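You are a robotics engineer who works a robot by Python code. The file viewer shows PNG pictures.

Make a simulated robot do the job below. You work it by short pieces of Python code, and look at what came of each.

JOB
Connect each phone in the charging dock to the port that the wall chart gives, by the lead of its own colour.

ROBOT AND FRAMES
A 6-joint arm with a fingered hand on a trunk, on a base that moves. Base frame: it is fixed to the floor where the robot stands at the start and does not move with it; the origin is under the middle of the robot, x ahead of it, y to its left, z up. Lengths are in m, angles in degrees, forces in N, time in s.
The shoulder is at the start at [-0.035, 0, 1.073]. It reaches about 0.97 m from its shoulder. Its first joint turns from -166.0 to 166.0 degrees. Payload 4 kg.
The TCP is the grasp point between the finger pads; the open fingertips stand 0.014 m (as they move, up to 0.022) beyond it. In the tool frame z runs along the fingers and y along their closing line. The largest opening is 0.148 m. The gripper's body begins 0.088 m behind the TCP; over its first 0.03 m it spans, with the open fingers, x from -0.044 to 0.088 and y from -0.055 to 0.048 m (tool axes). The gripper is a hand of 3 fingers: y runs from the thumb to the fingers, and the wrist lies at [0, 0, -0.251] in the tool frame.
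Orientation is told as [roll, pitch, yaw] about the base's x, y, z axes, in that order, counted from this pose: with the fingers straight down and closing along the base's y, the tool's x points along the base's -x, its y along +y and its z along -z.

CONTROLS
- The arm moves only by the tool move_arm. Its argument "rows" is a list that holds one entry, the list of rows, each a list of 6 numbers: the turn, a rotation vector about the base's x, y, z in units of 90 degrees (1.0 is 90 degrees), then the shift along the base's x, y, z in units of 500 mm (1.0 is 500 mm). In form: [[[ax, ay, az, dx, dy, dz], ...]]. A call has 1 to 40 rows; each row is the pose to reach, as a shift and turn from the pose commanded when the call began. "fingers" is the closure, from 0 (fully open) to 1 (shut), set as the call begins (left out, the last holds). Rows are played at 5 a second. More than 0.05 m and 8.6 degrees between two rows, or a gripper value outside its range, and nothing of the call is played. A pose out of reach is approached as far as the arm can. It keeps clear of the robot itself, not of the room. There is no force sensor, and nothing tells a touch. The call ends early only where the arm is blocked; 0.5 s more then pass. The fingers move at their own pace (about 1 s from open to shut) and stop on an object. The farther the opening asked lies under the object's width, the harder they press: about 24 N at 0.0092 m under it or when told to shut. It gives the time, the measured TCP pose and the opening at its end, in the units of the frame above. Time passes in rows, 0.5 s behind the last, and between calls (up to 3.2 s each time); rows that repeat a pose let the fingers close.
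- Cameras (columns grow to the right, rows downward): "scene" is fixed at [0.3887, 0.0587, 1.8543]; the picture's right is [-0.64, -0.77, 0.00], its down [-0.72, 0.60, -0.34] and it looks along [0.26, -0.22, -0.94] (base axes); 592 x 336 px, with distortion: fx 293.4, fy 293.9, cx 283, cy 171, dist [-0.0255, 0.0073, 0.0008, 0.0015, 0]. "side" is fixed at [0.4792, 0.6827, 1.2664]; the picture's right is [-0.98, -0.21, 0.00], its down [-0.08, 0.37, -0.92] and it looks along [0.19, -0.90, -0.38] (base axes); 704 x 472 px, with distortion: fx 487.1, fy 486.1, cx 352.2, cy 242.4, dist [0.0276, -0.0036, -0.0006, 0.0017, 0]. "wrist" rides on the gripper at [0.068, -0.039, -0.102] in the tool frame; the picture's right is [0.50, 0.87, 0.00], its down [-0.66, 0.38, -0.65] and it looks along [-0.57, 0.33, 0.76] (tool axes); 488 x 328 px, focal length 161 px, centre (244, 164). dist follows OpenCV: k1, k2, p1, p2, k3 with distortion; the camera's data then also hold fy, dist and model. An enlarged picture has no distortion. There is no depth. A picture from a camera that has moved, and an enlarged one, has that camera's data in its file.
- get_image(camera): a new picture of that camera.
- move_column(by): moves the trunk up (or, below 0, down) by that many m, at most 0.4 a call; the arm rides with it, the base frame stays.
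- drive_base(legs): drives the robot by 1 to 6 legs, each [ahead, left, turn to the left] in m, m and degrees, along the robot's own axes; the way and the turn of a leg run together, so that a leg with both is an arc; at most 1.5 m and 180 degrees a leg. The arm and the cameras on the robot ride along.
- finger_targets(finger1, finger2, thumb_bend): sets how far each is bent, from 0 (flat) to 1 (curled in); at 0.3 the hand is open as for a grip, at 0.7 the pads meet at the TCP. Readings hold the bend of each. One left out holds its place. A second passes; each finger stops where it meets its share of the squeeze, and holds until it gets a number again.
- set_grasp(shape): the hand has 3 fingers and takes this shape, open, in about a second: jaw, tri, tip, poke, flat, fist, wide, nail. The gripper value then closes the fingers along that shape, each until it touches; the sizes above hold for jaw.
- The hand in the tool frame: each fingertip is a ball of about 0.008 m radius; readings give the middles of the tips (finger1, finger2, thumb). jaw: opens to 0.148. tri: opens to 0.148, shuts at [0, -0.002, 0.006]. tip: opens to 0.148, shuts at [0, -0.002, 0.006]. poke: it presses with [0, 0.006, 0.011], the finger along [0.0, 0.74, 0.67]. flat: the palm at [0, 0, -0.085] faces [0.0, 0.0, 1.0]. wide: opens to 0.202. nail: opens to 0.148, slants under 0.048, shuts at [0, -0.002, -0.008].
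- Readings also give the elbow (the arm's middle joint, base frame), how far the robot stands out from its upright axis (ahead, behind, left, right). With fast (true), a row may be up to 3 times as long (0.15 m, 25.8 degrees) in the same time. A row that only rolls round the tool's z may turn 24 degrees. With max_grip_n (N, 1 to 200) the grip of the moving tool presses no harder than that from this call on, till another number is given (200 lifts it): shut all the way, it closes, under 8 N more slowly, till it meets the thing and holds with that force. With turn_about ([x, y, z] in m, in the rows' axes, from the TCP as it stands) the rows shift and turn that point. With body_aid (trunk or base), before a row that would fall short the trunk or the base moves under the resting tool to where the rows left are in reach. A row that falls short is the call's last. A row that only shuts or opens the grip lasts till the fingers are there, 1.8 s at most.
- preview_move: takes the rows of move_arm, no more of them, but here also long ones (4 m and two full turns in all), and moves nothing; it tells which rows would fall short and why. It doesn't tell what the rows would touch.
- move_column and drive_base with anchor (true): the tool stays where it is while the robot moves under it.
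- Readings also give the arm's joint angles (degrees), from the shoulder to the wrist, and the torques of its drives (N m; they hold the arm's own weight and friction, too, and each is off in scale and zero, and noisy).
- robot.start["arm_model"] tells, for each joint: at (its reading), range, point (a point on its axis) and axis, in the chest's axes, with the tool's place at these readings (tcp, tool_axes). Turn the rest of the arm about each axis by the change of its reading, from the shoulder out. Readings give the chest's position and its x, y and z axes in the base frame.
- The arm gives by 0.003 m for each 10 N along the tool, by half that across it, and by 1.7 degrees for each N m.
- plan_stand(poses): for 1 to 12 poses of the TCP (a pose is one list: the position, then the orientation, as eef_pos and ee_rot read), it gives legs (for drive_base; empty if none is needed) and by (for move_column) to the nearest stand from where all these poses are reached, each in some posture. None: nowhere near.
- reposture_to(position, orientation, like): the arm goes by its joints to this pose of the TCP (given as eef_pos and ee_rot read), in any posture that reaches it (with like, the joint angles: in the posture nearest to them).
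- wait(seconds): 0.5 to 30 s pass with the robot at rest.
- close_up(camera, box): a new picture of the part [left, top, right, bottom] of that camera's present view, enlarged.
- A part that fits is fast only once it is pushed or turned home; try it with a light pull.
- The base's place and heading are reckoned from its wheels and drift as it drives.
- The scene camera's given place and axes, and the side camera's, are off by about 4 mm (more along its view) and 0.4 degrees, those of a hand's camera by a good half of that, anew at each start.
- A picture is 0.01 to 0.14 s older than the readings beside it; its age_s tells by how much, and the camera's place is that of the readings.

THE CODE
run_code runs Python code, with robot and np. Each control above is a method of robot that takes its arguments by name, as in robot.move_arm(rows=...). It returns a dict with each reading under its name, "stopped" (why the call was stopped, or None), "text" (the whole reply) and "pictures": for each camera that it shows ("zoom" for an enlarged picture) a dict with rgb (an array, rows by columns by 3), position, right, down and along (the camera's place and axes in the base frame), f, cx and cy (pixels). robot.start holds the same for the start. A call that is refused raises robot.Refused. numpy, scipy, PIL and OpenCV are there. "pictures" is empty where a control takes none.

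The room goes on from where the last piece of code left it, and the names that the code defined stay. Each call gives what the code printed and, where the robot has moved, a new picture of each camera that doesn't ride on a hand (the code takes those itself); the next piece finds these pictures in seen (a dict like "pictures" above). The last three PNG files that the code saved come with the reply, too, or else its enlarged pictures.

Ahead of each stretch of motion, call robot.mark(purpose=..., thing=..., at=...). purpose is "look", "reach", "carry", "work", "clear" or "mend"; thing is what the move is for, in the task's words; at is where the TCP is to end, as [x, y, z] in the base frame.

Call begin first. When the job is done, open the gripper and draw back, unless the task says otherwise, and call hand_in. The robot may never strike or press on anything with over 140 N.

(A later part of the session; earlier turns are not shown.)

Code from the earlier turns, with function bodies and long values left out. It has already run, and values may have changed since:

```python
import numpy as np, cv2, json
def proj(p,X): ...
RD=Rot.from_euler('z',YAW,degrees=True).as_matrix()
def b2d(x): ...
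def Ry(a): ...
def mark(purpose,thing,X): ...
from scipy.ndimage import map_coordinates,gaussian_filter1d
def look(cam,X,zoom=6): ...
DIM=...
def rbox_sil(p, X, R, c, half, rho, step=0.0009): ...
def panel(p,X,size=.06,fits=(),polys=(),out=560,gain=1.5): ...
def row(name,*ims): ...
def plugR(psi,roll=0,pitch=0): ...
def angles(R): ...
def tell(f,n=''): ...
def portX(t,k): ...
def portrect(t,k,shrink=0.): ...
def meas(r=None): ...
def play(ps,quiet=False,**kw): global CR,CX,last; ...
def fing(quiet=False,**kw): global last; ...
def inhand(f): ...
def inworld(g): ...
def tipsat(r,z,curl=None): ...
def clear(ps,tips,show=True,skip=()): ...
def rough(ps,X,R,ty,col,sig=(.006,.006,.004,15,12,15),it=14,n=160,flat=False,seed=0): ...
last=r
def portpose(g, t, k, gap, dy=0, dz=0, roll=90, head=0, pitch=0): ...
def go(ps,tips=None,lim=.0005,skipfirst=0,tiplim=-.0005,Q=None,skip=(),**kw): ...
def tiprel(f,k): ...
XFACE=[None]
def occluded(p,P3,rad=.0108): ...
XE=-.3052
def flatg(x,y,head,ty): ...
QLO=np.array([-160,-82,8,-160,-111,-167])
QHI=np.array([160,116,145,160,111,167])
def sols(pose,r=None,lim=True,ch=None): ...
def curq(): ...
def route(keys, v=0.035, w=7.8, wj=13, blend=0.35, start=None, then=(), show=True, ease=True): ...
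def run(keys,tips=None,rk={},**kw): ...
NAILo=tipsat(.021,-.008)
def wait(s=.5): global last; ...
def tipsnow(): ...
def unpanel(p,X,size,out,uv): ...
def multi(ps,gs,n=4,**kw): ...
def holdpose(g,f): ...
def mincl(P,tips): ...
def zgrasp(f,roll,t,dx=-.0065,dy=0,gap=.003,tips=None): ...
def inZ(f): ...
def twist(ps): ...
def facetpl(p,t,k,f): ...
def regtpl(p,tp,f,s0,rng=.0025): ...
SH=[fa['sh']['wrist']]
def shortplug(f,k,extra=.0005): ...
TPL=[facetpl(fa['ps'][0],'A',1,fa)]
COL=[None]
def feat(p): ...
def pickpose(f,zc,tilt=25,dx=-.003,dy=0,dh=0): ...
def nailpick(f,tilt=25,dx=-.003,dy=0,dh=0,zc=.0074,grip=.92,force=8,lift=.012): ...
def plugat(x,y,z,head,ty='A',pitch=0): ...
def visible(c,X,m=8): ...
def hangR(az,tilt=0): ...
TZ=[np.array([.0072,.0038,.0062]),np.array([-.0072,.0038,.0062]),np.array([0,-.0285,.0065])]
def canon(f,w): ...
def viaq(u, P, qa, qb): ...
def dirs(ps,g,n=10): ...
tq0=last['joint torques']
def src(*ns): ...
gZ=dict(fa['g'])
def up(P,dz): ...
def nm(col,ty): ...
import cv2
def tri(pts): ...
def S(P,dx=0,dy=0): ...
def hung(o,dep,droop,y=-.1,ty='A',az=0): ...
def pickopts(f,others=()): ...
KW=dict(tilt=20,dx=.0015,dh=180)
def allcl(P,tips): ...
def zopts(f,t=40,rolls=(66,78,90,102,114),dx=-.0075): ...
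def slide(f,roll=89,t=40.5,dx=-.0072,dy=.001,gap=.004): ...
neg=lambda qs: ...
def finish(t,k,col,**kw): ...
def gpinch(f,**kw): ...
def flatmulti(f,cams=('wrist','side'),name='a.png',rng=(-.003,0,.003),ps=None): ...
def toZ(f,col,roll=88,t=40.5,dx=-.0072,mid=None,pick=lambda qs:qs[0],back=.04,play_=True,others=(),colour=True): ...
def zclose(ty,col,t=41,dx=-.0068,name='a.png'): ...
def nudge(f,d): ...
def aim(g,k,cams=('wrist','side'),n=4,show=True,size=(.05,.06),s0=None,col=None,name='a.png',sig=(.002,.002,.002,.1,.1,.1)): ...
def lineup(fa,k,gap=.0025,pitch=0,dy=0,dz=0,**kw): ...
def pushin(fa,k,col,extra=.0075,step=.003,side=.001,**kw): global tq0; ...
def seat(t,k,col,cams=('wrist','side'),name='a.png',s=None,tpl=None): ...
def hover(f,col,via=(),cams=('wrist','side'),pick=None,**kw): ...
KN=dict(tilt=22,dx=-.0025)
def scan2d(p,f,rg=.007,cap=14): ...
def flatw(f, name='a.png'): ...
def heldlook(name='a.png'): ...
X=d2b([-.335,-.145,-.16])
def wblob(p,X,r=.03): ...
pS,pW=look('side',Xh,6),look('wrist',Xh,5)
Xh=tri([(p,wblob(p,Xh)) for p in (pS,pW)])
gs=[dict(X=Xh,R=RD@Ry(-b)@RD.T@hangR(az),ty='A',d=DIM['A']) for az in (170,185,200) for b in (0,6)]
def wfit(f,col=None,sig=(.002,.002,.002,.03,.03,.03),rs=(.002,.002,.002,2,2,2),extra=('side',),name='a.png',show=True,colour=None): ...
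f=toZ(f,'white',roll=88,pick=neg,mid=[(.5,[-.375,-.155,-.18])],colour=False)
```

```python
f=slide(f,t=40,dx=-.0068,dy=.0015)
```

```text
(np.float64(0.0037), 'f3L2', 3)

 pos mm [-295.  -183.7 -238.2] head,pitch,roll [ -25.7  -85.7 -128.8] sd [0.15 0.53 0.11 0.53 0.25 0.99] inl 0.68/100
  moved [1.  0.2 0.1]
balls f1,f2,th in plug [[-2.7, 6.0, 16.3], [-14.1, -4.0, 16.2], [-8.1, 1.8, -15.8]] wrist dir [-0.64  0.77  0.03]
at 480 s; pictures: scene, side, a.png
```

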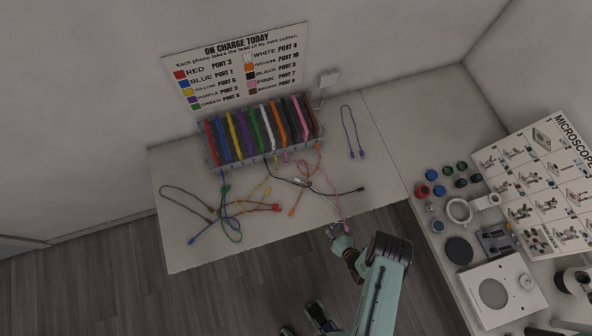

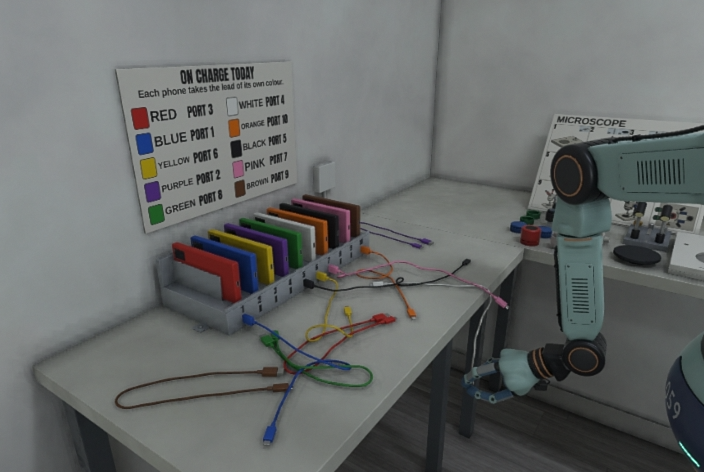

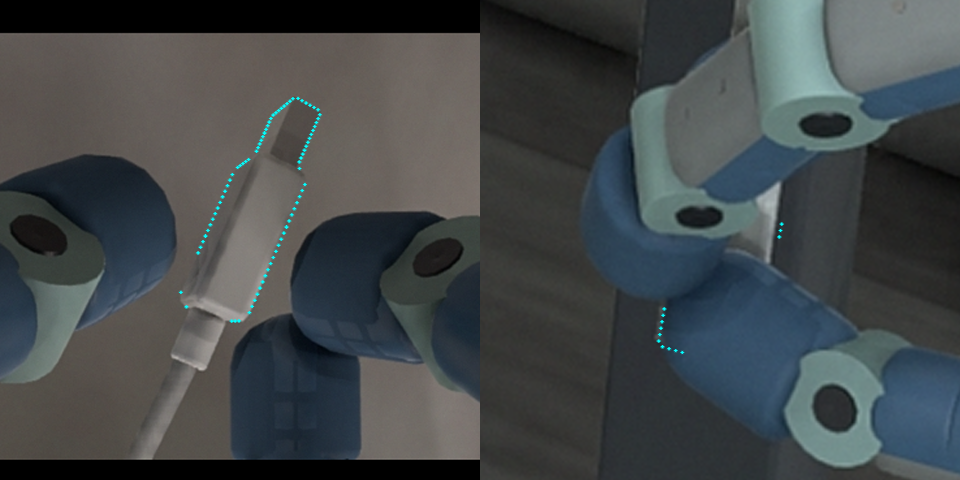

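```python
nudge(f,[.0019,-.0005,0]);h=zclose('A','white')
```

```text
t 481.9  D [-303.7 -172.6 -229.4] read-cmd [ 1.5 -0.   0. ] bend [0.68, 0.69, 0.7] tips [[6.7, 7.4, 7.6], [-7.7, 7.7, 6.1], [-0.3, -10.1, 7.7]] F [12.   0.4 -8.8]
inl 0.63/71
balls f1,f2,th in plug [[0.4, 3.2, 8.5], [-10.9, -5.8, 9.0], [-5.1, -1.3, -8.9]] wrist dir [-0.7   0.71  0.04]
at 482 s; pictures: scene, side, a.png
```

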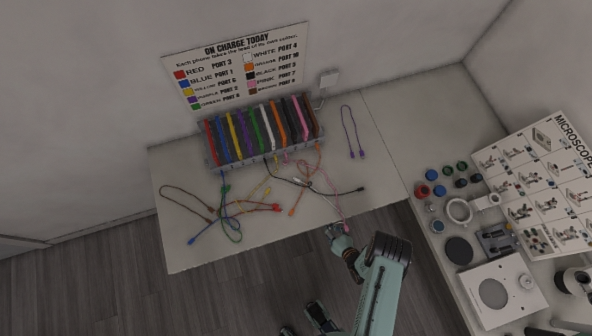

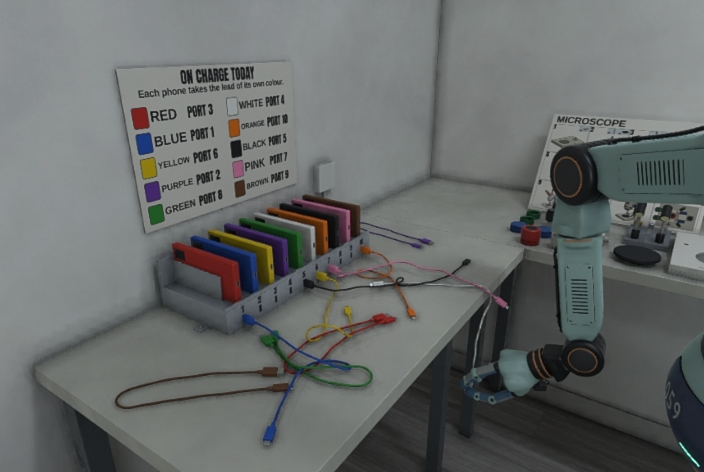

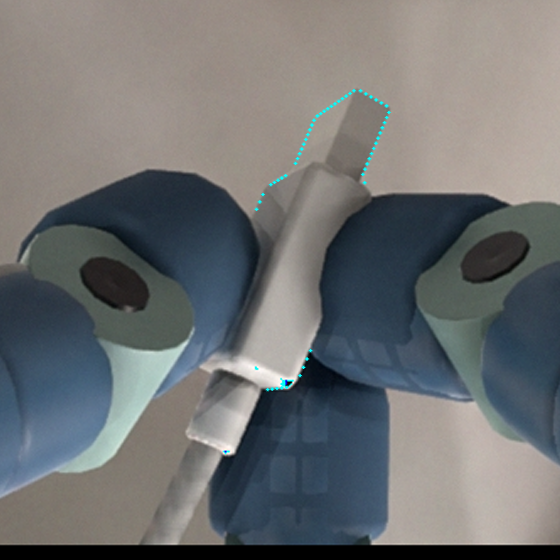

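```python
def carry(g,k,col,mids,pick,pitch=0,dz=.001,gap=.008,dry=False):
    Pin=portpose(g,g['ty'],k,gap,dz=dz,pitch=pitch);qa=curq();qb=pick(sols(Pin))
    ks=[viaq(u,P,qa,qb) for u,P in mids]+[(Pin[0]+RD@np.array([-.02,0,.014 if g['ty']=='A' else .004]),Pin[1]),Pin]
    ps,Q=route(ks,v=.035,blend=.4);print('twist',twist(ps),Q.min(0).round(),Q.max(0).round())
    if dry: dirs(ps,g,6);clear(ps,tipsnow());return ps
    mark('carry',nm(col,g['ty']),Pin[0]);go(ps,Q=Q,lim=-.001,tiplim=-.001);COL[0]=col
    f=aim(inworld(g),k);inZ(inworld(f['g']));TPL[0]=facetpl(f['ps'][0],g['ty'],k,f);return f
near0=lambda qs:min(qs,key=lambda q:abs(q[3]))
g=inhand(h);k=4;mids=[(.1,[-.37,-.15,-.13]),(.4,[-.355,-.09,.05]),(.8,[-.24,.0,.11]),(.98,[-.10,.055,.08])]
fa=carry(g,k,'white',mids,near0,pitch=-2)
```

```text
Traceback (most recent call last):
  File "code357", line 10, in <module>
    fa=carry(g,k,'white',mids,near0,pitch=-2)
  File "code357", line 4, in carry
    ps,Q=route(ks,v=.035,blend=.4);print('twist',twist(ps),Q.min(0).round(),Q.max(0).round())
         ~~~~~^^^^^^^^^^^^^^^^^^^^
  File "code194", line 43, in route
    if not c: raise RuntimeError(f'key {i} out of reach {[b.round().tolist() for b in sols((list(keys)+list(then))[i],lim=False)]}')
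              ^^^^^^^^^^^^^^^^^^^^^^^^^^^^^^^^^^^^^^^^^^^^^^^^^^^^^^^^^^^^^^^^^^^^^^^^^^^^^^^^^^^^^^^^^^^^^^^^^^^^^^^^^^^^^^^^^^^^^^
RuntimeError: key 1 out of reach [[52.0, 39.0, 146.0, 148.0, 46.0, 161.0], [52.0, 39.0, 146.0, -32.0, -46.0, -19.0]]
at 482 s; pictures: none, as the robot has not moved
```

```python
mids=[(.1,[-.365,-.155,-.13]),(.4,[-.34,-.115,.04]),(.8,[-.22,-.01,.10]),(.98,[-.10,.055,.08])]
ps=carry(g,k,'white',mids,near0,pitch=-2,dry=True)
fa=carry(g,k,'white',mids,near0,pitch=-2)
```

```text
rows 30 keys [[-47, -66, -100], [-43, -61, -80], [-32, -46, -19], [-18, -27, 62], [-11, -18, 98], [-9, -19, 101], [-10, -17, 102]] later []
twist (190, 194) [ 21.  32.  94. -47. -65. -99.] [ 64.  93. 141. -10. -17. 102.]
[[[1, 0, -10], [-10, -2, -1]], [[0, 4, -9], [-10, 2, 1]], [[2, 7, -7], [-7, 6, 4]], [[5, 7, -5], [-4, 7, 6]], [[8, 5, -2], [-1, 5, 9]], [[10, 1, -1], [1, 1, 10]]]
table:3.0 f2L1@29 | table:3.5 f2L2@29 | dock:14.7 f1L1@29 | dock:15.2 f1L2@29 | ph4:21.9 f1L1@29 | ph4:22.4 f1L2@29 | plA5:19.1 f1L1@29 | plA5:18.7 f1L2@29 | coA5:13.6 f2L1@29 | coA5:14.1 f2L2@29
rows 30 keys [[-47, -66, -100], [-43, -61, -80], [-32, -46, -19], [-18, -27, 62], [-11, -18, 98], [-9, -19, 101], [-10, -17, 102]] later []
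twist (190, 194) [ 21.  32.  94. -47. -65. -99.] [ 64.  93. 141. -10. -17. 102.]
table:3.0 f2L1@29 | table:3.5 f2L2@29 | dock:14.7 f1L1@29 | dock:15.2 f1L2@29 | ph4:21.9 f1L1@29 | ph4:22.4 f1L2@29 | plA5:19.1 f1L1@29 | plA5:18.7 f1L2@29 | coA5:13.6 f2L1@29 | coA5:14.1 f2L2@29
t 488.3  D [-38.3  61.6  24.2] read-cmd [ 2.5  0.7 -0.1] bend [0.69, 0.69, 0.7] tips [[6.9, 7.1, 6.5], [-7.6, 7.1, 6.2], [-0.2, -11.3, 6.6]] F [-2.4  0.5  2.2]
  wrist-only inl 0.77, along ray 0.0 score 3.7 (median 2.2)
 pos mm [-27.   64.6  20.6] head,pitch,roll [ 1.4 -1.2 92.1] sd [0.12 0.41 0.14 0.38 0.26 0.74] inl 0.70/106
tip-port [-6.54  2.04  2.14] shift [1.8 0.9 0.5] rim 0.22/72
balls f1,f2,th in plug [[-0.1, 4.2, 8.8], [-10.7, -5.6, 9.0], [-5.3, -1.0, -9.5]] wrist dir [-0.69  0.72  0.  ]
at 488 s; pictures: scene, side, a.png
```

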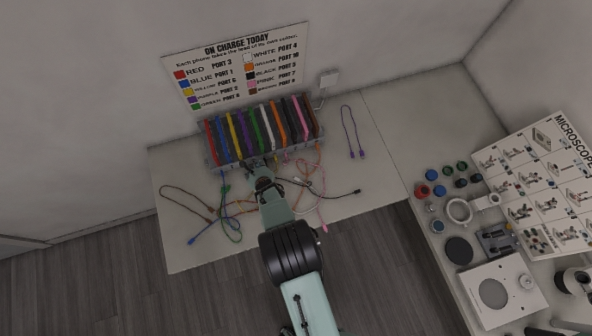

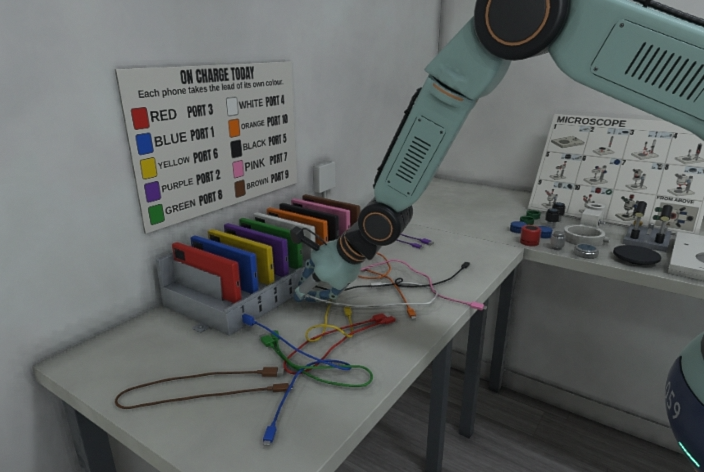

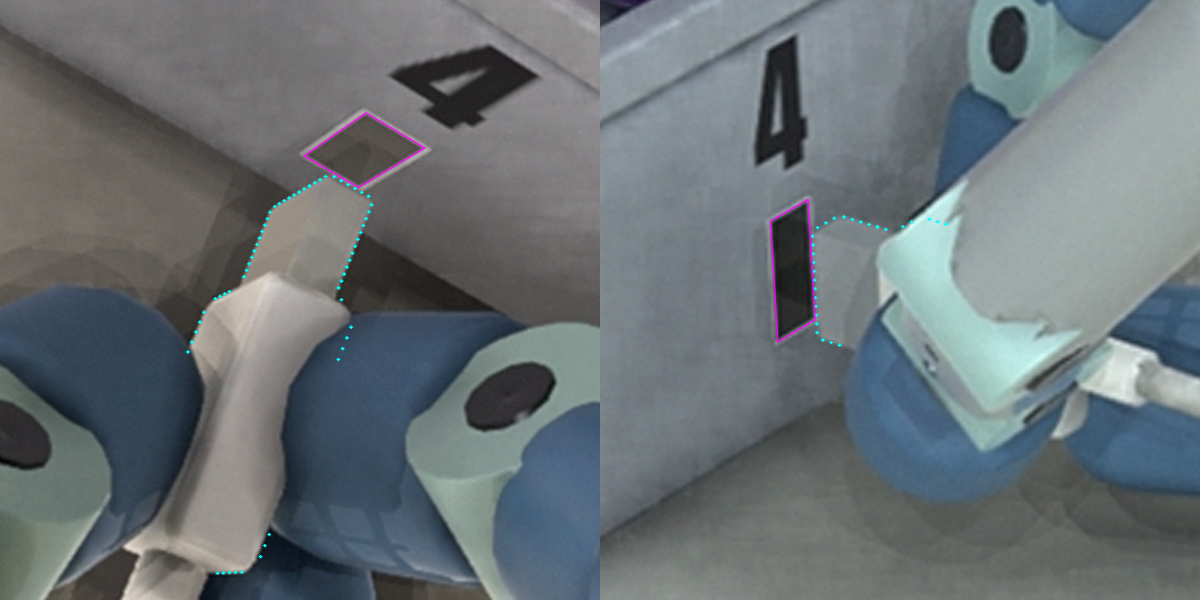

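```python
def insert(k,col,pitch=0,tol=(.0008,.001),**kw):
    global fa,h
    fa=lineup(fa,k,pitch=pitch,name='b.png');e=tiprel(fa,k)
    if abs(e[1])<tol[0] and abs(e[2])<tol[1] and fa['inl']>.5: h=pushin(fa,k,col,**kw)
    else: print('not pushed')
insert(4,'white',pitch=-1)
```

```text
table:1.3 f2L1@1 | table:1.8 f2L2@1 | dock:11.8 f1L1@1 | dock:12.3 f1L2@1 | ph4:19.5 f1L1@1 | ph4:20.0 f1L2@1 | plA5:17.9 f1L1@1 | plA5:17.4 f1L2@1 | coA5:12.5 f2L1@1 | coA5:13.3 f2L2@1
  wrist-only inl 0.76, along ray -1.2 score 3.4 (median 2.5)
 pos mm [-23.7  63.7  18.1] head,pitch,roll [-0.4 -0.1 89.9] sd [0.15 0.35 0.12 0.4  0.22 0.51] inl 0.76/105
tip-port [-3.21  0.47  0.04] shift [1.3 1.3 0.2] rim 0.24/47
t 490.7  D [-14.6  58.9  22. ] read-cmd [-3.5  1.6  1.3] bend [0.71, 0.67, 0.7] tips [[4.6, 6.0, 4.4], [-9.0, 4.5, 7.7], [0.1, -11.9, 7.4]] F [-11.5   1.3  -0.5]
tip-port [10.  -2.3  1. ] rough 9.6 [-0.4  0.5 90.6] shift [-2.5  1.1  0.7] inl 0.52/29 ncc 0.95/3194
balls f1,f2,th in plug [[-0.2, 3.9, 6.8], [-8.0, -7.8, 5.6], [-1.8, -1.7, -11.0]] wrist dir [-0.67  0.74 -0.  ]
at 491 s; pictures: scene, side, b.png, a.png
```

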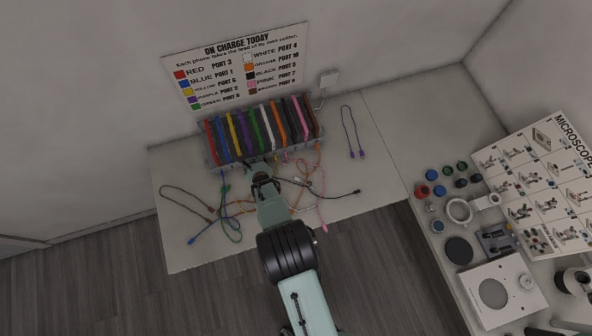

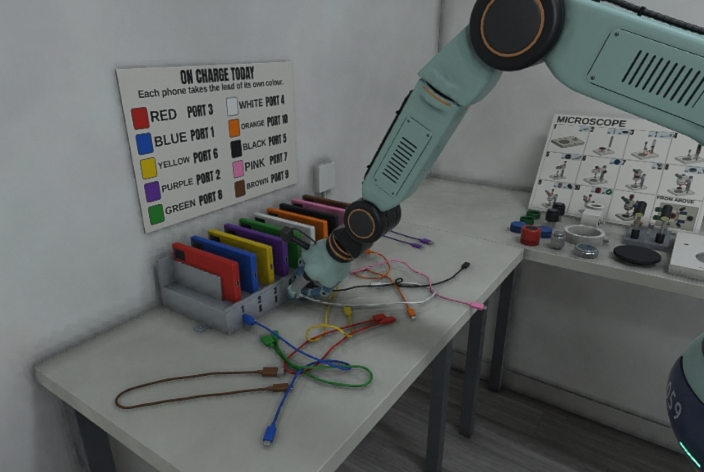

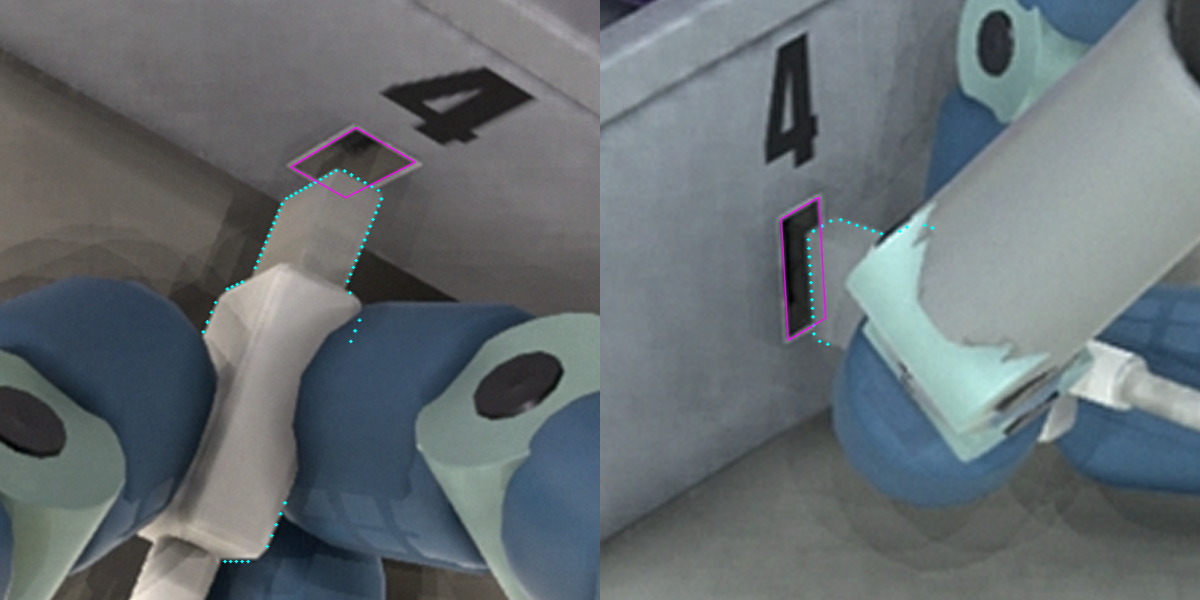

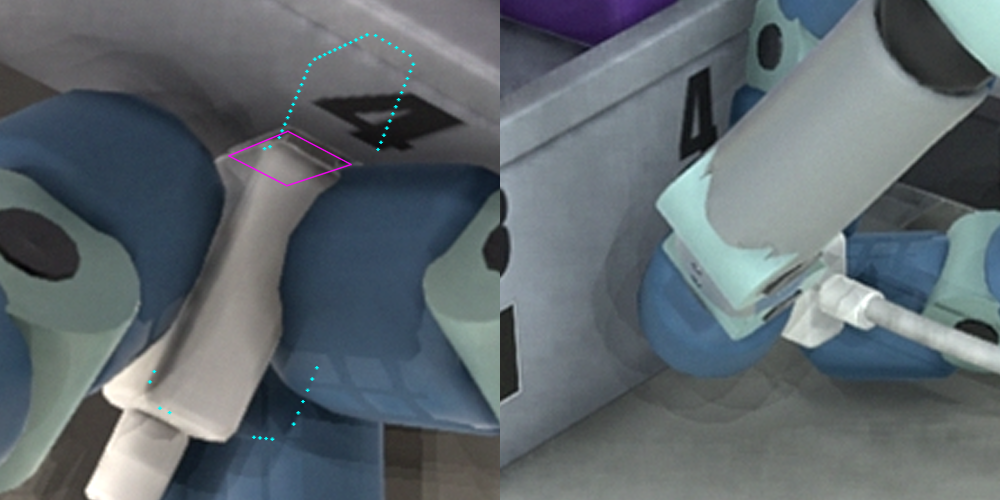

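```python
def gapnow(g,k,show=True,name='a.png',size=.04,s0=None):
    f=inworld(g);t=f['ty'];d=DIM[t];Xv=portX(t,k)-RD[:,0]*.008;p=look('wrist',Xv,4.6);c0=COL[0]
    cap=lambda f:dict(f,X=f['X']-RD[:,0]*max(0,tiprel(f,k)[0]-f['d'][3]))
    s,sc_,nn=regtpl(p,TPL[0],shortplug(cap(dict(f,X=f['X']+SH[0])),k),SH[0],.006);p1=dict(p,position=p['position']+s)
    def inport(dep,hd,pt): R=plugR(hd,90,pt);return dict(X=portX(t,k)+R[:,0]*(dep-d[0]/2-d[3]),R=R,ty=t,d=d)
    XFACE[0]=b2d(portX(t,k))[0]+.0015
    if c0 in ('black','white','brown'): COL[0]=None
    try:
        gs=[inport(a,b,c) for a in np.arange(0,d[3]+.0011,.0005) for b in (-8,-6,-4,-2,0,2,4,6) for c in (0,)];sc=[edgescore2(p1,g_) for g_ in gs];o=np.argsort(sc)[::-1][:3]
        h=multi([p1],[gs[i] for i in o],n=2,spread=(.0002,1),sig=(.001,.0003,.0003,.03,.03,.03),rngs=(.0007,.0005,.0004))
    finally: XFACE[0]=None;COL[0]=c0
    SH[0]=s
    print('tip-port',(tiprel(h,k)*1e3).round(1),angles(h['R']).round(1),'shift',(s@RD*1e3).round(1),'inl %.2f/%d ncc %.2f/%d'%(h['inl'],h['n'],sc_,nn),'best',[(round(tiprel(gs[i],k)[0]*1e3,1),round(angles(gs[i]['R'])[0]),round(sc[i],2)) for i in o])
    if show: row(name,panel(p1,Xv,size,[h],[portrect(t,k)],out=560,gain=1.7),panel(look('side',Xv,6),Xv,.07,out=560,gain=1.7))
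    h['g']=inhand(dict(h,X=h['X']-s));return h
def edgescore2(p,f,cap=14):
    # the body's whole outline but the part that the fingers hide, scored on the picture's edges
    L,W,T,lm,wm,tm,rb,rm=f['d'];bp,bn,bh=rbox_sil(p,f['X'],f['R'],np.zeros(3),np.array([L,W,T])/2,rb);P=f['X']+np.array([a+n*rb for a,n in bp])@f['R'].T;N2=np.array(bn);q=proj(p,P);ok=~occluded(p,P)
    if 'lab2' not in p: p['lab2']=cv2.GaussianBlur(feat(p).astype(np.float32),(0,0),1.)
    v=[np.stack([map_coordinates(p['lab2'][...,c],[(q+N2*s)[:,1],(q+N2*s)[:,0]],order=1,mode='nearest') for c in range(3)],-1) for s in (-2,2)]
    return float(np.sqrt(np.clip(np.linalg.norm(v[0]-v[1],axis=1),0,cap)).mean())
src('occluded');h=gapnow(fa['g'],k)
```

```text
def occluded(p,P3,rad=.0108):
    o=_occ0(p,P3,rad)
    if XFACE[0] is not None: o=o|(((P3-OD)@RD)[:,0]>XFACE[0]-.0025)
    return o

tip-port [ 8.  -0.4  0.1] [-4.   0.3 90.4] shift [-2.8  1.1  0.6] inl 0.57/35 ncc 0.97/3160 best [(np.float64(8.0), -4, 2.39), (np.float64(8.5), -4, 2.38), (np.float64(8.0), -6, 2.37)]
at 491 s; pictures: a.png
```

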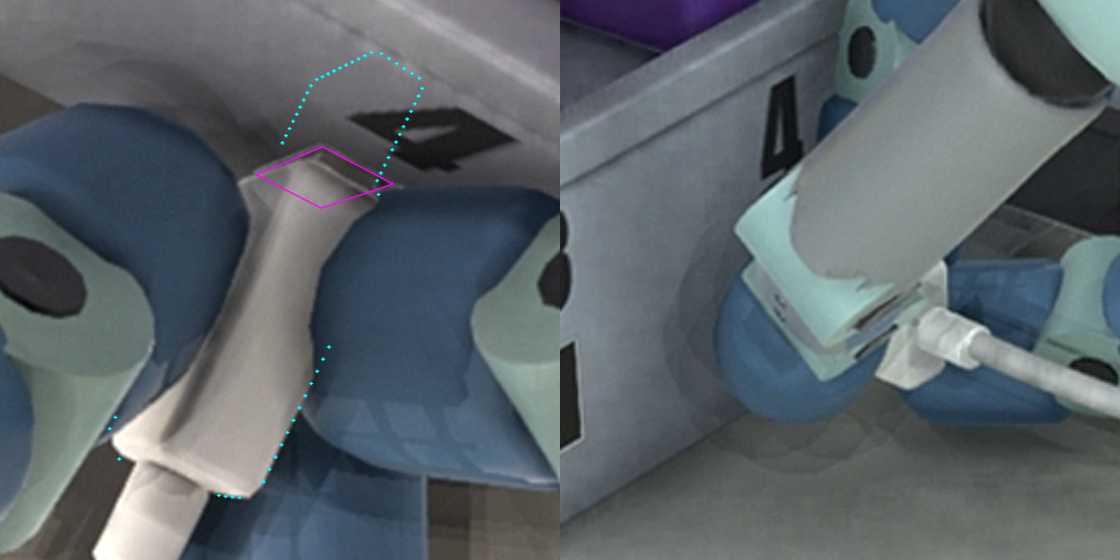

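```python
X0,R0c=meas();play([(X0+RD@np.array(d),R0c) for d in ([-.001,-.0012,0],[.0005,-.0018,0],[.002,-.0018,0])]);h=gapnow(h['g'],k);inZ(inworld(h['g']))
```

```text
t 491.5  D [-12.6  57.1  22. ] read-cmd [-3.   2.3  1. ] bend [0.71, 0.68, 0.69] tips [[4.1, 6.4, 5.6], [-8.9, 6.8, 5.5], [0.0, -11.3, 7.1]] F [-14.4   4.6   0.6]
tip-port [ 8.8  0.5 -0.5] [ 1.8 -1.6 89.2] shift [-3.5  2.4  0. ] inl 0.62/40 ncc 0.98/3374 best [(np.float64(9.0), 0, 2.27), (np.float64(9.0), 2, 2.26), (np.float64(8.5), 0, 2.15)]
balls f1,f2,th in plug [[2.1, 2.6, 9.8], [-7.3, -6.4, 10.0], [0.6, -1.2, -7.9]] wrist dir [-0.7   0.72 -0.01]
at 492 s; pictures: scene, side, a.png
```

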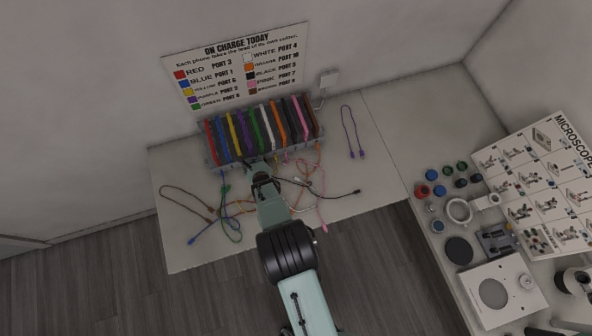

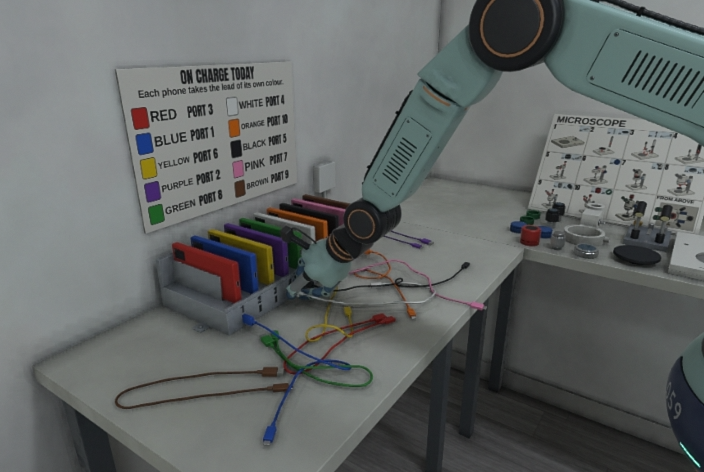

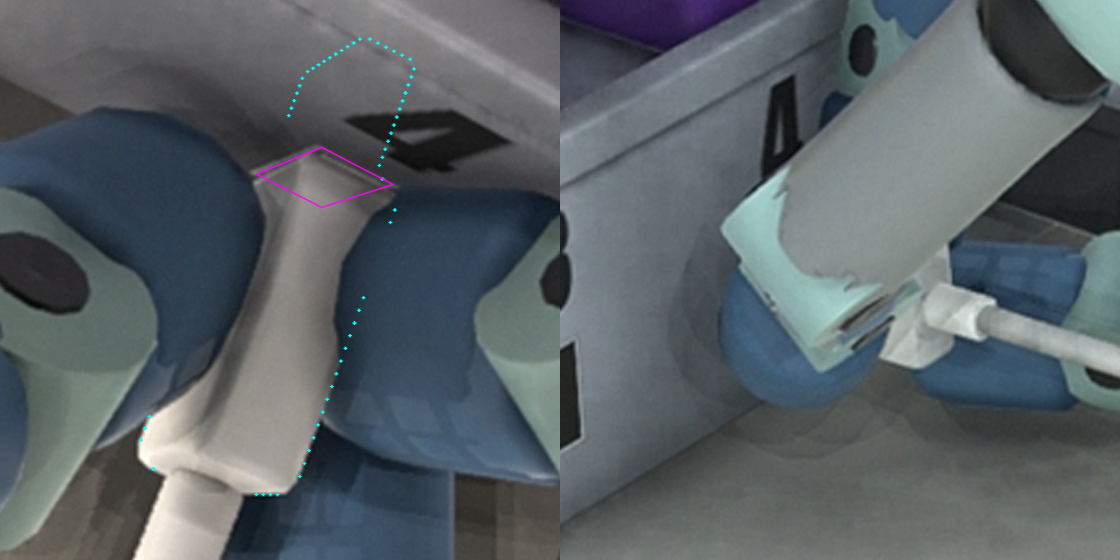

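```python
def regrip(k,back=.005,ease=.0055,push=.0075,side=0):
    global h,tq0
    X0,R0c=meas();P=lambda x,y=0:(X0+RD@np.array([x,y,0]),R0c)
    play([P(-ease,side)],quiet=True);fing(finger1=.68,finger2=.675,thumb_bend=.645,quiet=True);play([P(-ease-back,side)],quiet=True);tq0=last['joint torques']
    fing(finger1=.70,finger2=.70,thumb_bend=.70);play([P(-ease-back+x,side) for x in np.arange(.0025,push+.0001,.0025)])
    h=gapnow(h['g'],k);inZ(inworld(h['g']))
regrip(4,side=.0008)
```

```text
t 495.3  D [-23.1  57.9  22. ] read-cmd [ 2.6  1.1 -0.6] bend [0.7, 0.69, 0.7] tips [[5.7, 6.4, 6.6], [-8.0, 6.7, 5.8], [-0.4, -10.5, 8.3]] F [1.9 5.5 1.7]
t 496.3  D [-15.6  57.9  22. ] read-cmd [-3.   1.8 -0.3] bend [0.7, 0.69, 0.7] tips [[5.7, 5.7, 4.5], [-7.7, 6.3, 7.1], [0.1, -12.1, 8.0]] F [-7.7  5.6 -3.1]
tip-port [ 9.5  0.2 -0. ] [ 0.9 -0.2 90.3] shift [-3.2  1.9  0.3] inl 0.65/31 ncc 0.97/4151 best [(np.float64(9.5), 0, 2.31), (np.float64(9.5), 2, 2.3), (np.float64(9.0), 0, 2.29)]
balls f1,f2,th in plug [[-0.6, 4.8, 8.6], [-8.7, -6.2, 9.3], [-2.2, -1.8, -9.1]] wrist dir [-0.68  0.73 -0.01]
at 496 s; pictures: scene, side, a.png
```

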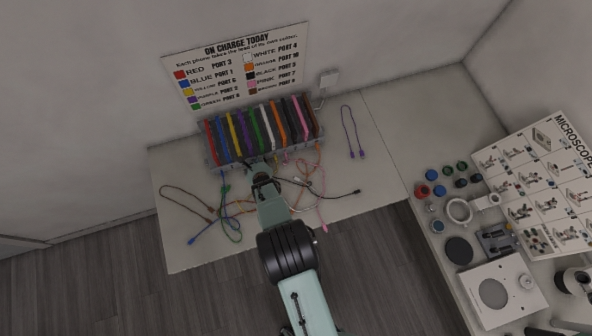

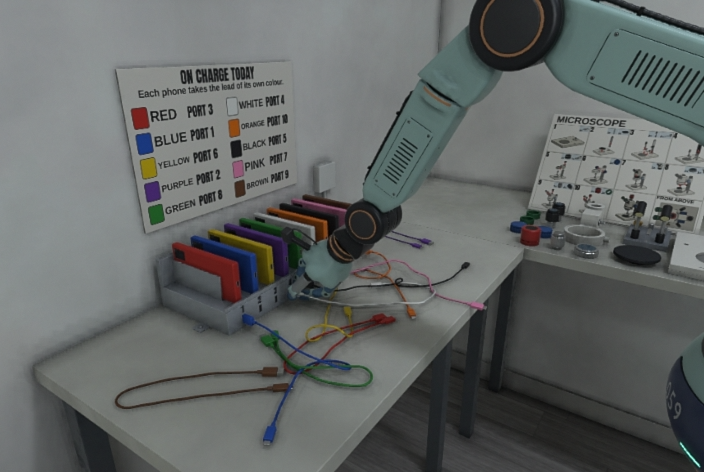

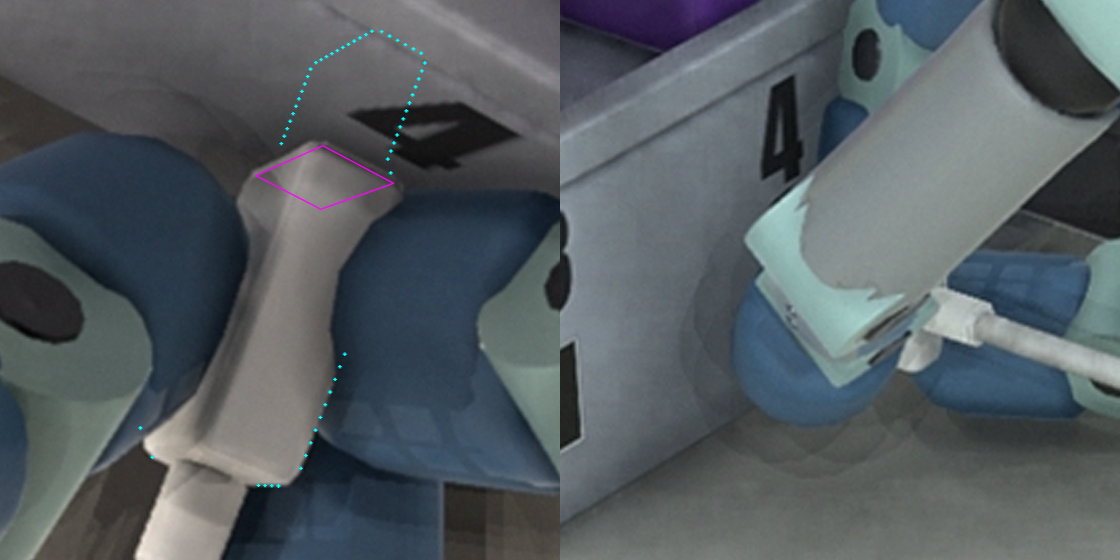

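```python
fs=finish('A',4,'white',ease=.005)
```

```text
dock:-0.4 f1L1@0 | dock:0.1 f1L2@0 | ph4:11.3 f1L1@0 | ph4:11.8 f1L2@0 | plA5:14.8 f1L1@0 | plA5:14.0 f1L2@0 | coA5:5.0 f2L1@1 | coA5:5.9 f2L2@1
  shift [3.  1.  0.9] ncc 0.96/6047
seat A 4 depth 9.6 of 9.0 [-0.   0.1] [ 0.8 -0.1 89.1] inl 0.84/104 [[-0.1, -0.1, -0.1]]
at 500 s; pictures: scene, side, c.png, a.png, b.png
```

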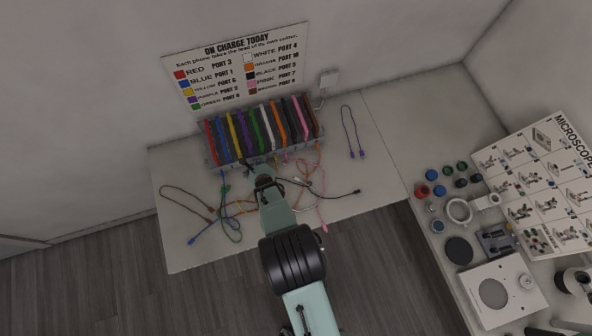

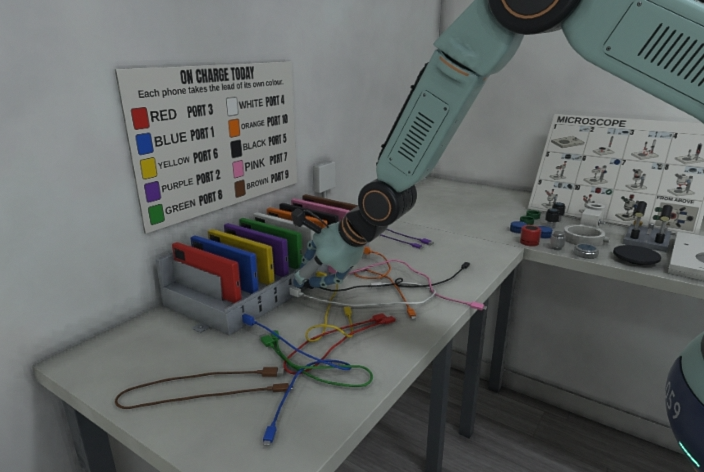

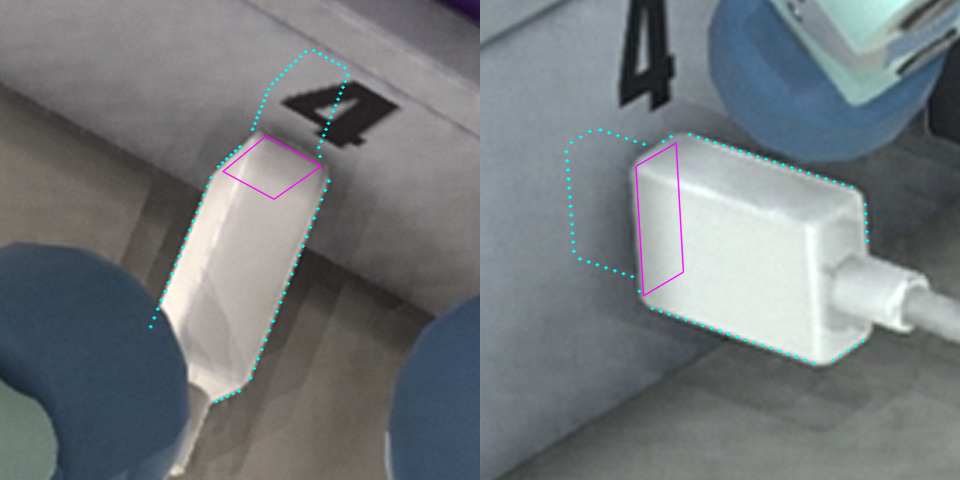

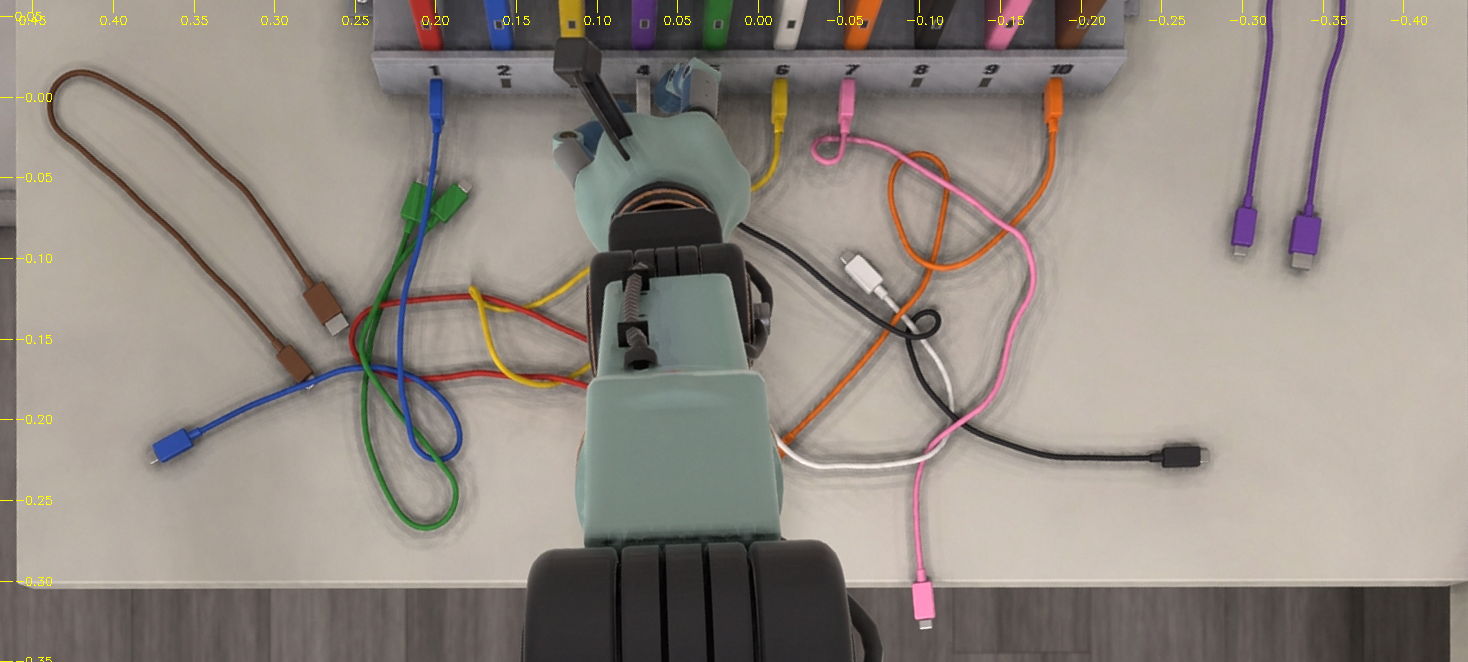

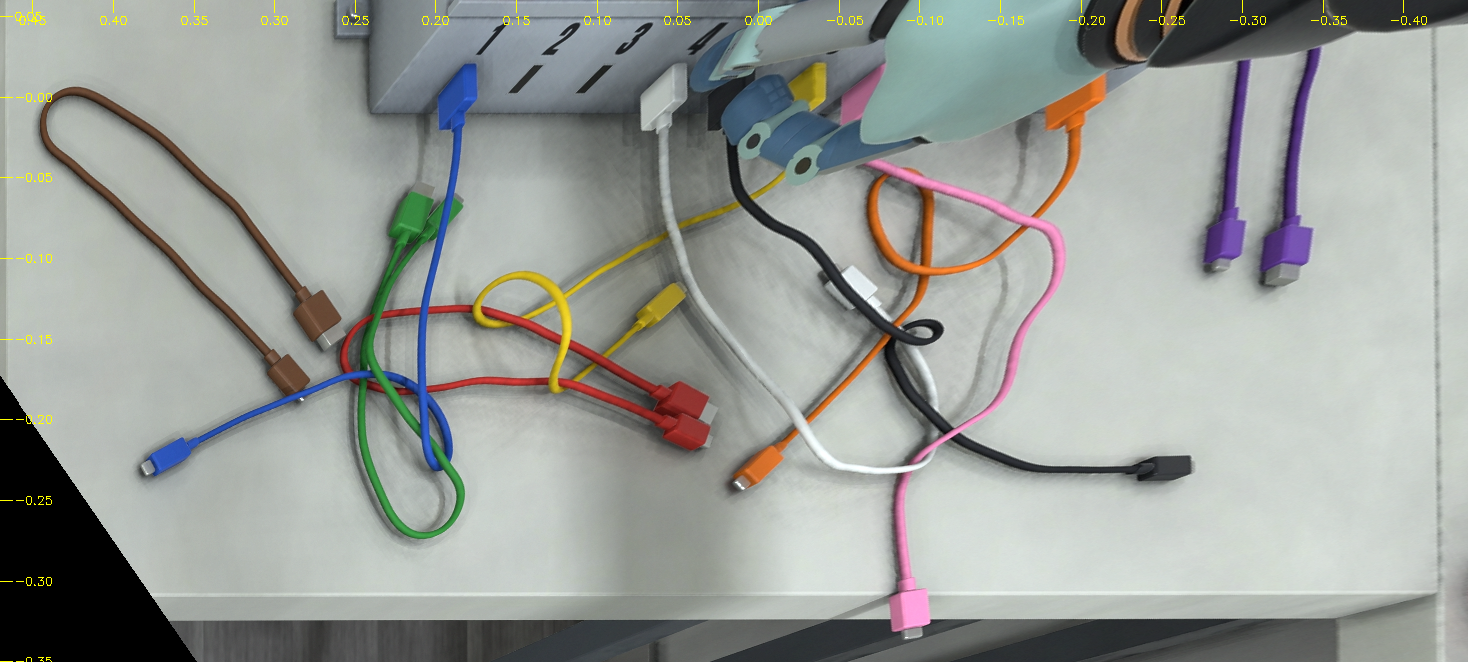

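```python
def table(ty,t,cases,y=.25,azs=(-25,-10,0,10,25)):
  for o,dep,dr in cases:
    for az in azs:
        out=[]
        for w in (-RD[:,1],RD[:,1]):
            ff=canon(hung(o*np.cos(np.radians(az)),dep,dr,y,ty,az),w)
            out.append([max(round(mincl(zgrasp(ff,90+s_*m,t,dx=-.0068,gap=.004,tips=TZ),TZ)[0]*1e3) for s_ in (1,-1)) for m in (0,10,18)])
        print(ty,(o,dep,dr),az,'right',out[0],'left',out[1])
table('A',40,[(.042,.045,62),(.042,.062,70),(.04,.08,76)])
COL[0]=None;f=flatmulti(flatg(-.13,.265,-140,'A'),cams=('side','scene'),rng=(-.006,-.003,0,.003,.006));fc=flatmulti(flatg(-.165,.282,-140,'C'),cams=('side','scene'),rng=(-.006,-.003,0,.003,.006),name='b.png');pickopts(f,[fc])
```

```text
A (0.042, 0.045, 62) -25 right [-4, 5, 11] left [-31, -23, -23]
A (0.042, 0.045, 62) -10 right [-12, -6, 0] left [-31, -23, -15]
A (0.042, 0.045, 62) 0 right [-21, -13, -8] left [-24, -17, -14]
A (0.042, 0.045, 62) 10 right [-24, -21, -16] left [-17, -13, -10]
A (0.042, 0.045, 62) 25 right [-24, -21, -25] left [-12, -7, -4]
A (0.042, 0.062, 70) -25 right [4, 9, 15] left [-29, -26, -31]
A (0.042, 0.062, 70) -10 right [-7, 0, 5] left [-29, -23, -15]
A (0.042, 0.062, 70) 0 right [-17, -9, -2] left [-24, -14, -10]
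A (0.042, 0.062, 70) 10 right [-23, -17, -11] left [-16, -9, -4]
A (0.042, 0.062, 70) 25 right [-23, -23, -22] left [-7, -2, 1]
A (0.04, 0.08, 76) -25 right [11, 18, 23] left [-37, -32, -29]
A (0.04, 0.08, 76) -10 right [-1, 7, 13] left [-37, -31, -19]
A (0.04, 0.08, 76) 0 right [-16, -2, 5] left [-34, -17, -7]
A (0.04, 0.08, 76) 10 right [-26, -15, -5] left [-17, -5, 0]
A (0.04, 0.08, 76) 25 right [-30, -28, -25] left [-3, 1, 6]
 pos mm [-130.9  262.4    3.7] head,pitch,roll [-146.6   -0.    -1.3] sd [0.16 0.66 0.47 0.52 0.38 0.44] inl 0.76/170
[[0.4, 0.5, 0.2]]
 pos mm [-169.   280.3    3.4] head,pitch,roll [-139.3   -0.1    0.1] sd [0.18 0.63 0.5  0.83 0.5  0.52] inl 0.70/140
[[0.0, -0.2, -0.0]]
20 0 [] [[(-0.2, 'f2L1'), (-2.4, 'f2L1')]]
20 180 [[4, 54, 85, 20, 16, 27]] [[(-1.7, 'f3L2'), (-4.0, 'f3L2')]]
at 500 s; pictures: a.png, b.png
```

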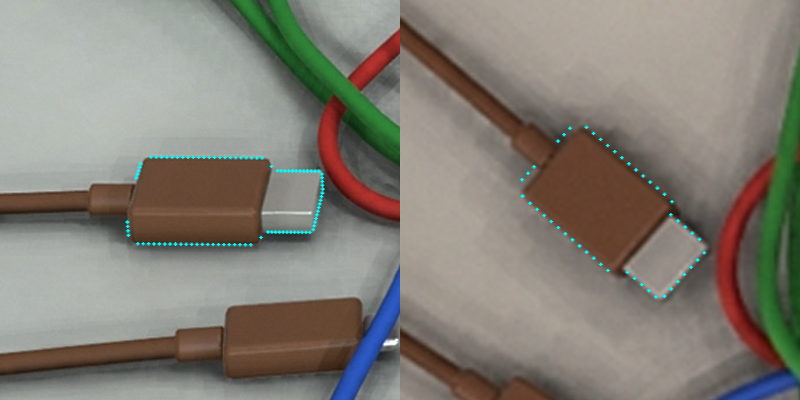

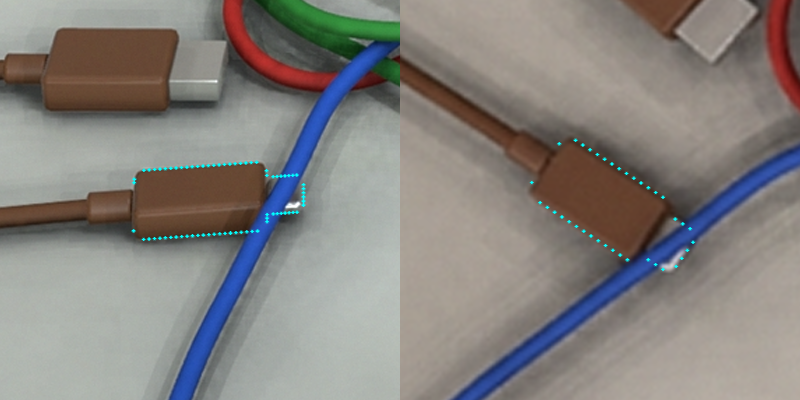

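```python
print([q.round().tolist() for q in sols(pickpose(f,.024,**KN),lim=False)],QLO,QHI,curq().round())
gN=gpinch(f,**KN);gR=gpinch(f,**KW)
for pt in (-30,-45,-62):
    fin=plugat(XE-.042,.215,-.078,208,'A',pt);print(pt,[q.round().tolist() for q in sols(holdpose(gN,fin),lim=False)],allcl(holdpose(gN,fin),NAILo),'| rev',S(holdpose(gR,fin)),allcl(holdpose(gR,fin),NAILo))
zopts(hung(.037,.085,77,.22,az=28),rolls=(96,104));print(S(portpose(gZ,'A',9,.007)))
```

```text
[] [-160  -82    8 -160 -111 -167] [160 116 145 160 111 167] [ 20.  50.  97.  -1. -15.  93.]
-30 [[-2.0, 53.0, 121.0, -173.0, 8.0, 50.0], [-2.0, 53.0, 121.0, 7.0, -8.0, -130.0]] (-1.9, 'f3L0', 'table') | rev [[0, 68, 133, -3, -78, 57]] (12.2, 'f1L1', 'table')
-45 [[-2.0, 56.0, 129.0, 179.0, 34.0, 57.0], [-2.0, 56.0, 129.0, -1.0, -34.0, -123.0]] (7.6, 'f3L0', 'table') | rev [[1, 80, 130, -5, -100, 56]] (23.7, 'f1L1', 'table')
-62 [[-1.0, 65.0, 133.0, 178.0, 64.0, 57.0], [-1.0, 65.0, 133.0, -2.0, -64.0, -123.0]] (19.9, 'f3L0', 'table') | rev [] (36.5, 'f1L2', 'table')
1 96 (3.1, 'f2L0', 'table') [[-25, 70, 91, -58, 59, 58], [-25, 70, 91, 122, -59, -122]] wrist [-0.41  0.41  0.08]
1 104 (6.9, 'f2L0', 'table') [[-26, 67, 97, -66, 54, 61], [-26, 67, 97, 114, -54, -119]] wrist [-0.43  0.4   0.09]
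[[42, 59, 84, 109, 21, -35], [42, 59, 84, -71, -21, 145]]
at 500 s; pictures: none, as the robot has not moved
```

```python
def hover(f,col,via=(),**kw):
    hv=pickpose(f,.024,**kw);mark('reach',nm(col,f['ty']),pickpose(f,.0074,**kw)[0])
    run(list(via)+[up(hv,.022),hv],tips=tipsat(.025,0),fingers=.81,max_grip_n=200,skipfirst=1)
    COL[0]=None if col in ('black','white','brown') else col;h=flatw(f);COL[0]=col;return h
qa=curq();qb=sols(pickpose(f,.045,**KW))[0]
f=hover(f,'brown',via=[viaq(.45,[-.09,.15,.08],qa,qb)],**KW)
```

```text
rows 12 keys [[-1, -15, 93], [6, 1, 68], [17, 19, 30], [19, 17, 28]] later []
table:15.1 f3L1@10 | table:3.7 nail3@10 | ph4:28.8 f1L1@0 | ph4:29.3 f1L2@0 | coA4:20.2 nail2@0
t 502.5  D [-121.   268.8   20.3] read-cmd [2.4 0.4 1. ] bend [0.67, 0.68, 0.56] tips [[19.4, 11.0, -7.6], [-18.8, 11.6, -7.6], [-0.1, -22.0, -8.1]] F [ 3.9 -0.2 -0.1]
 pos mm [-133.   262.9    3.3] head,pitch,roll [-148.     3.7   -5.3] sd [0.09 0.21 0.29 1.51 1.11 0.75] inl 0.65/81
score 3.15 (1.34) moved [-2.1  0.6 -0.5]
at 502 s; pictures: scene, side, a.png
```

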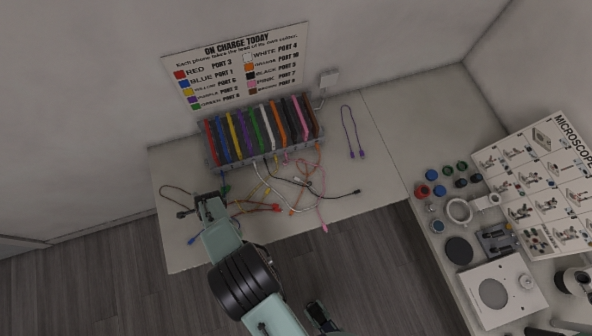

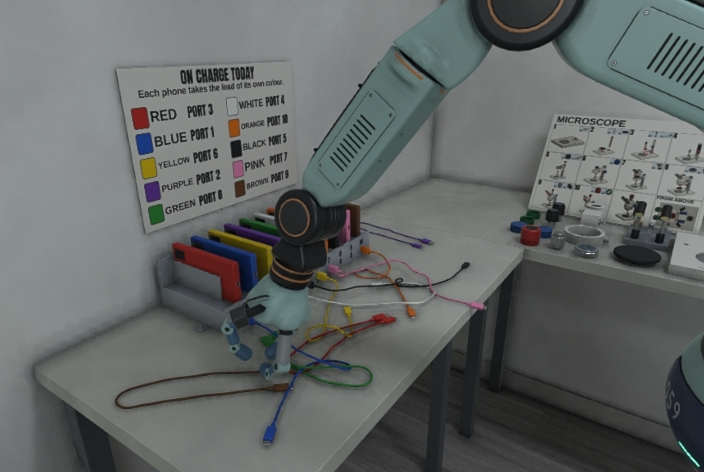

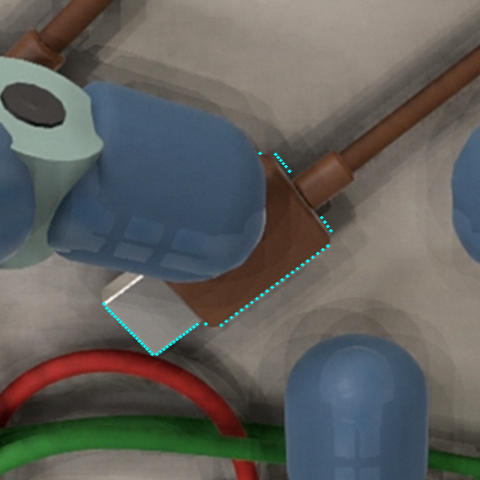

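```python
f=dict(f,R=plugR(-146.8));nailpick(f,**KW);heldlook()
```

```text
table:5.4 f3L1@3 | table:-0.9 nail3@3
t 504.8  D [-123.1  269.4    3.7] read-cmd [1.9 0.7 2.9] bend [0.76, 0.72, 0.58] tips [[6.7, 3.4, -11.7], [-8.3, 10.2, -9.3], [0.2, -17.8, -8.9]] F [2.  0.7 8.1]
t 506.1  D [-123.1  269.4   15.7] read-cmd [1.9 1.1 1. ] bend [0.73, 0.72, 0.59] tips [[9.4, 6.0, -9.1], [-10.5, 9.1, -7.7], [-0.3, -16.6, -6.8]] F [ 3.9 -0.2  0.2]
chord 0.0277
at 506 s; pictures: scene, side, a.png
```

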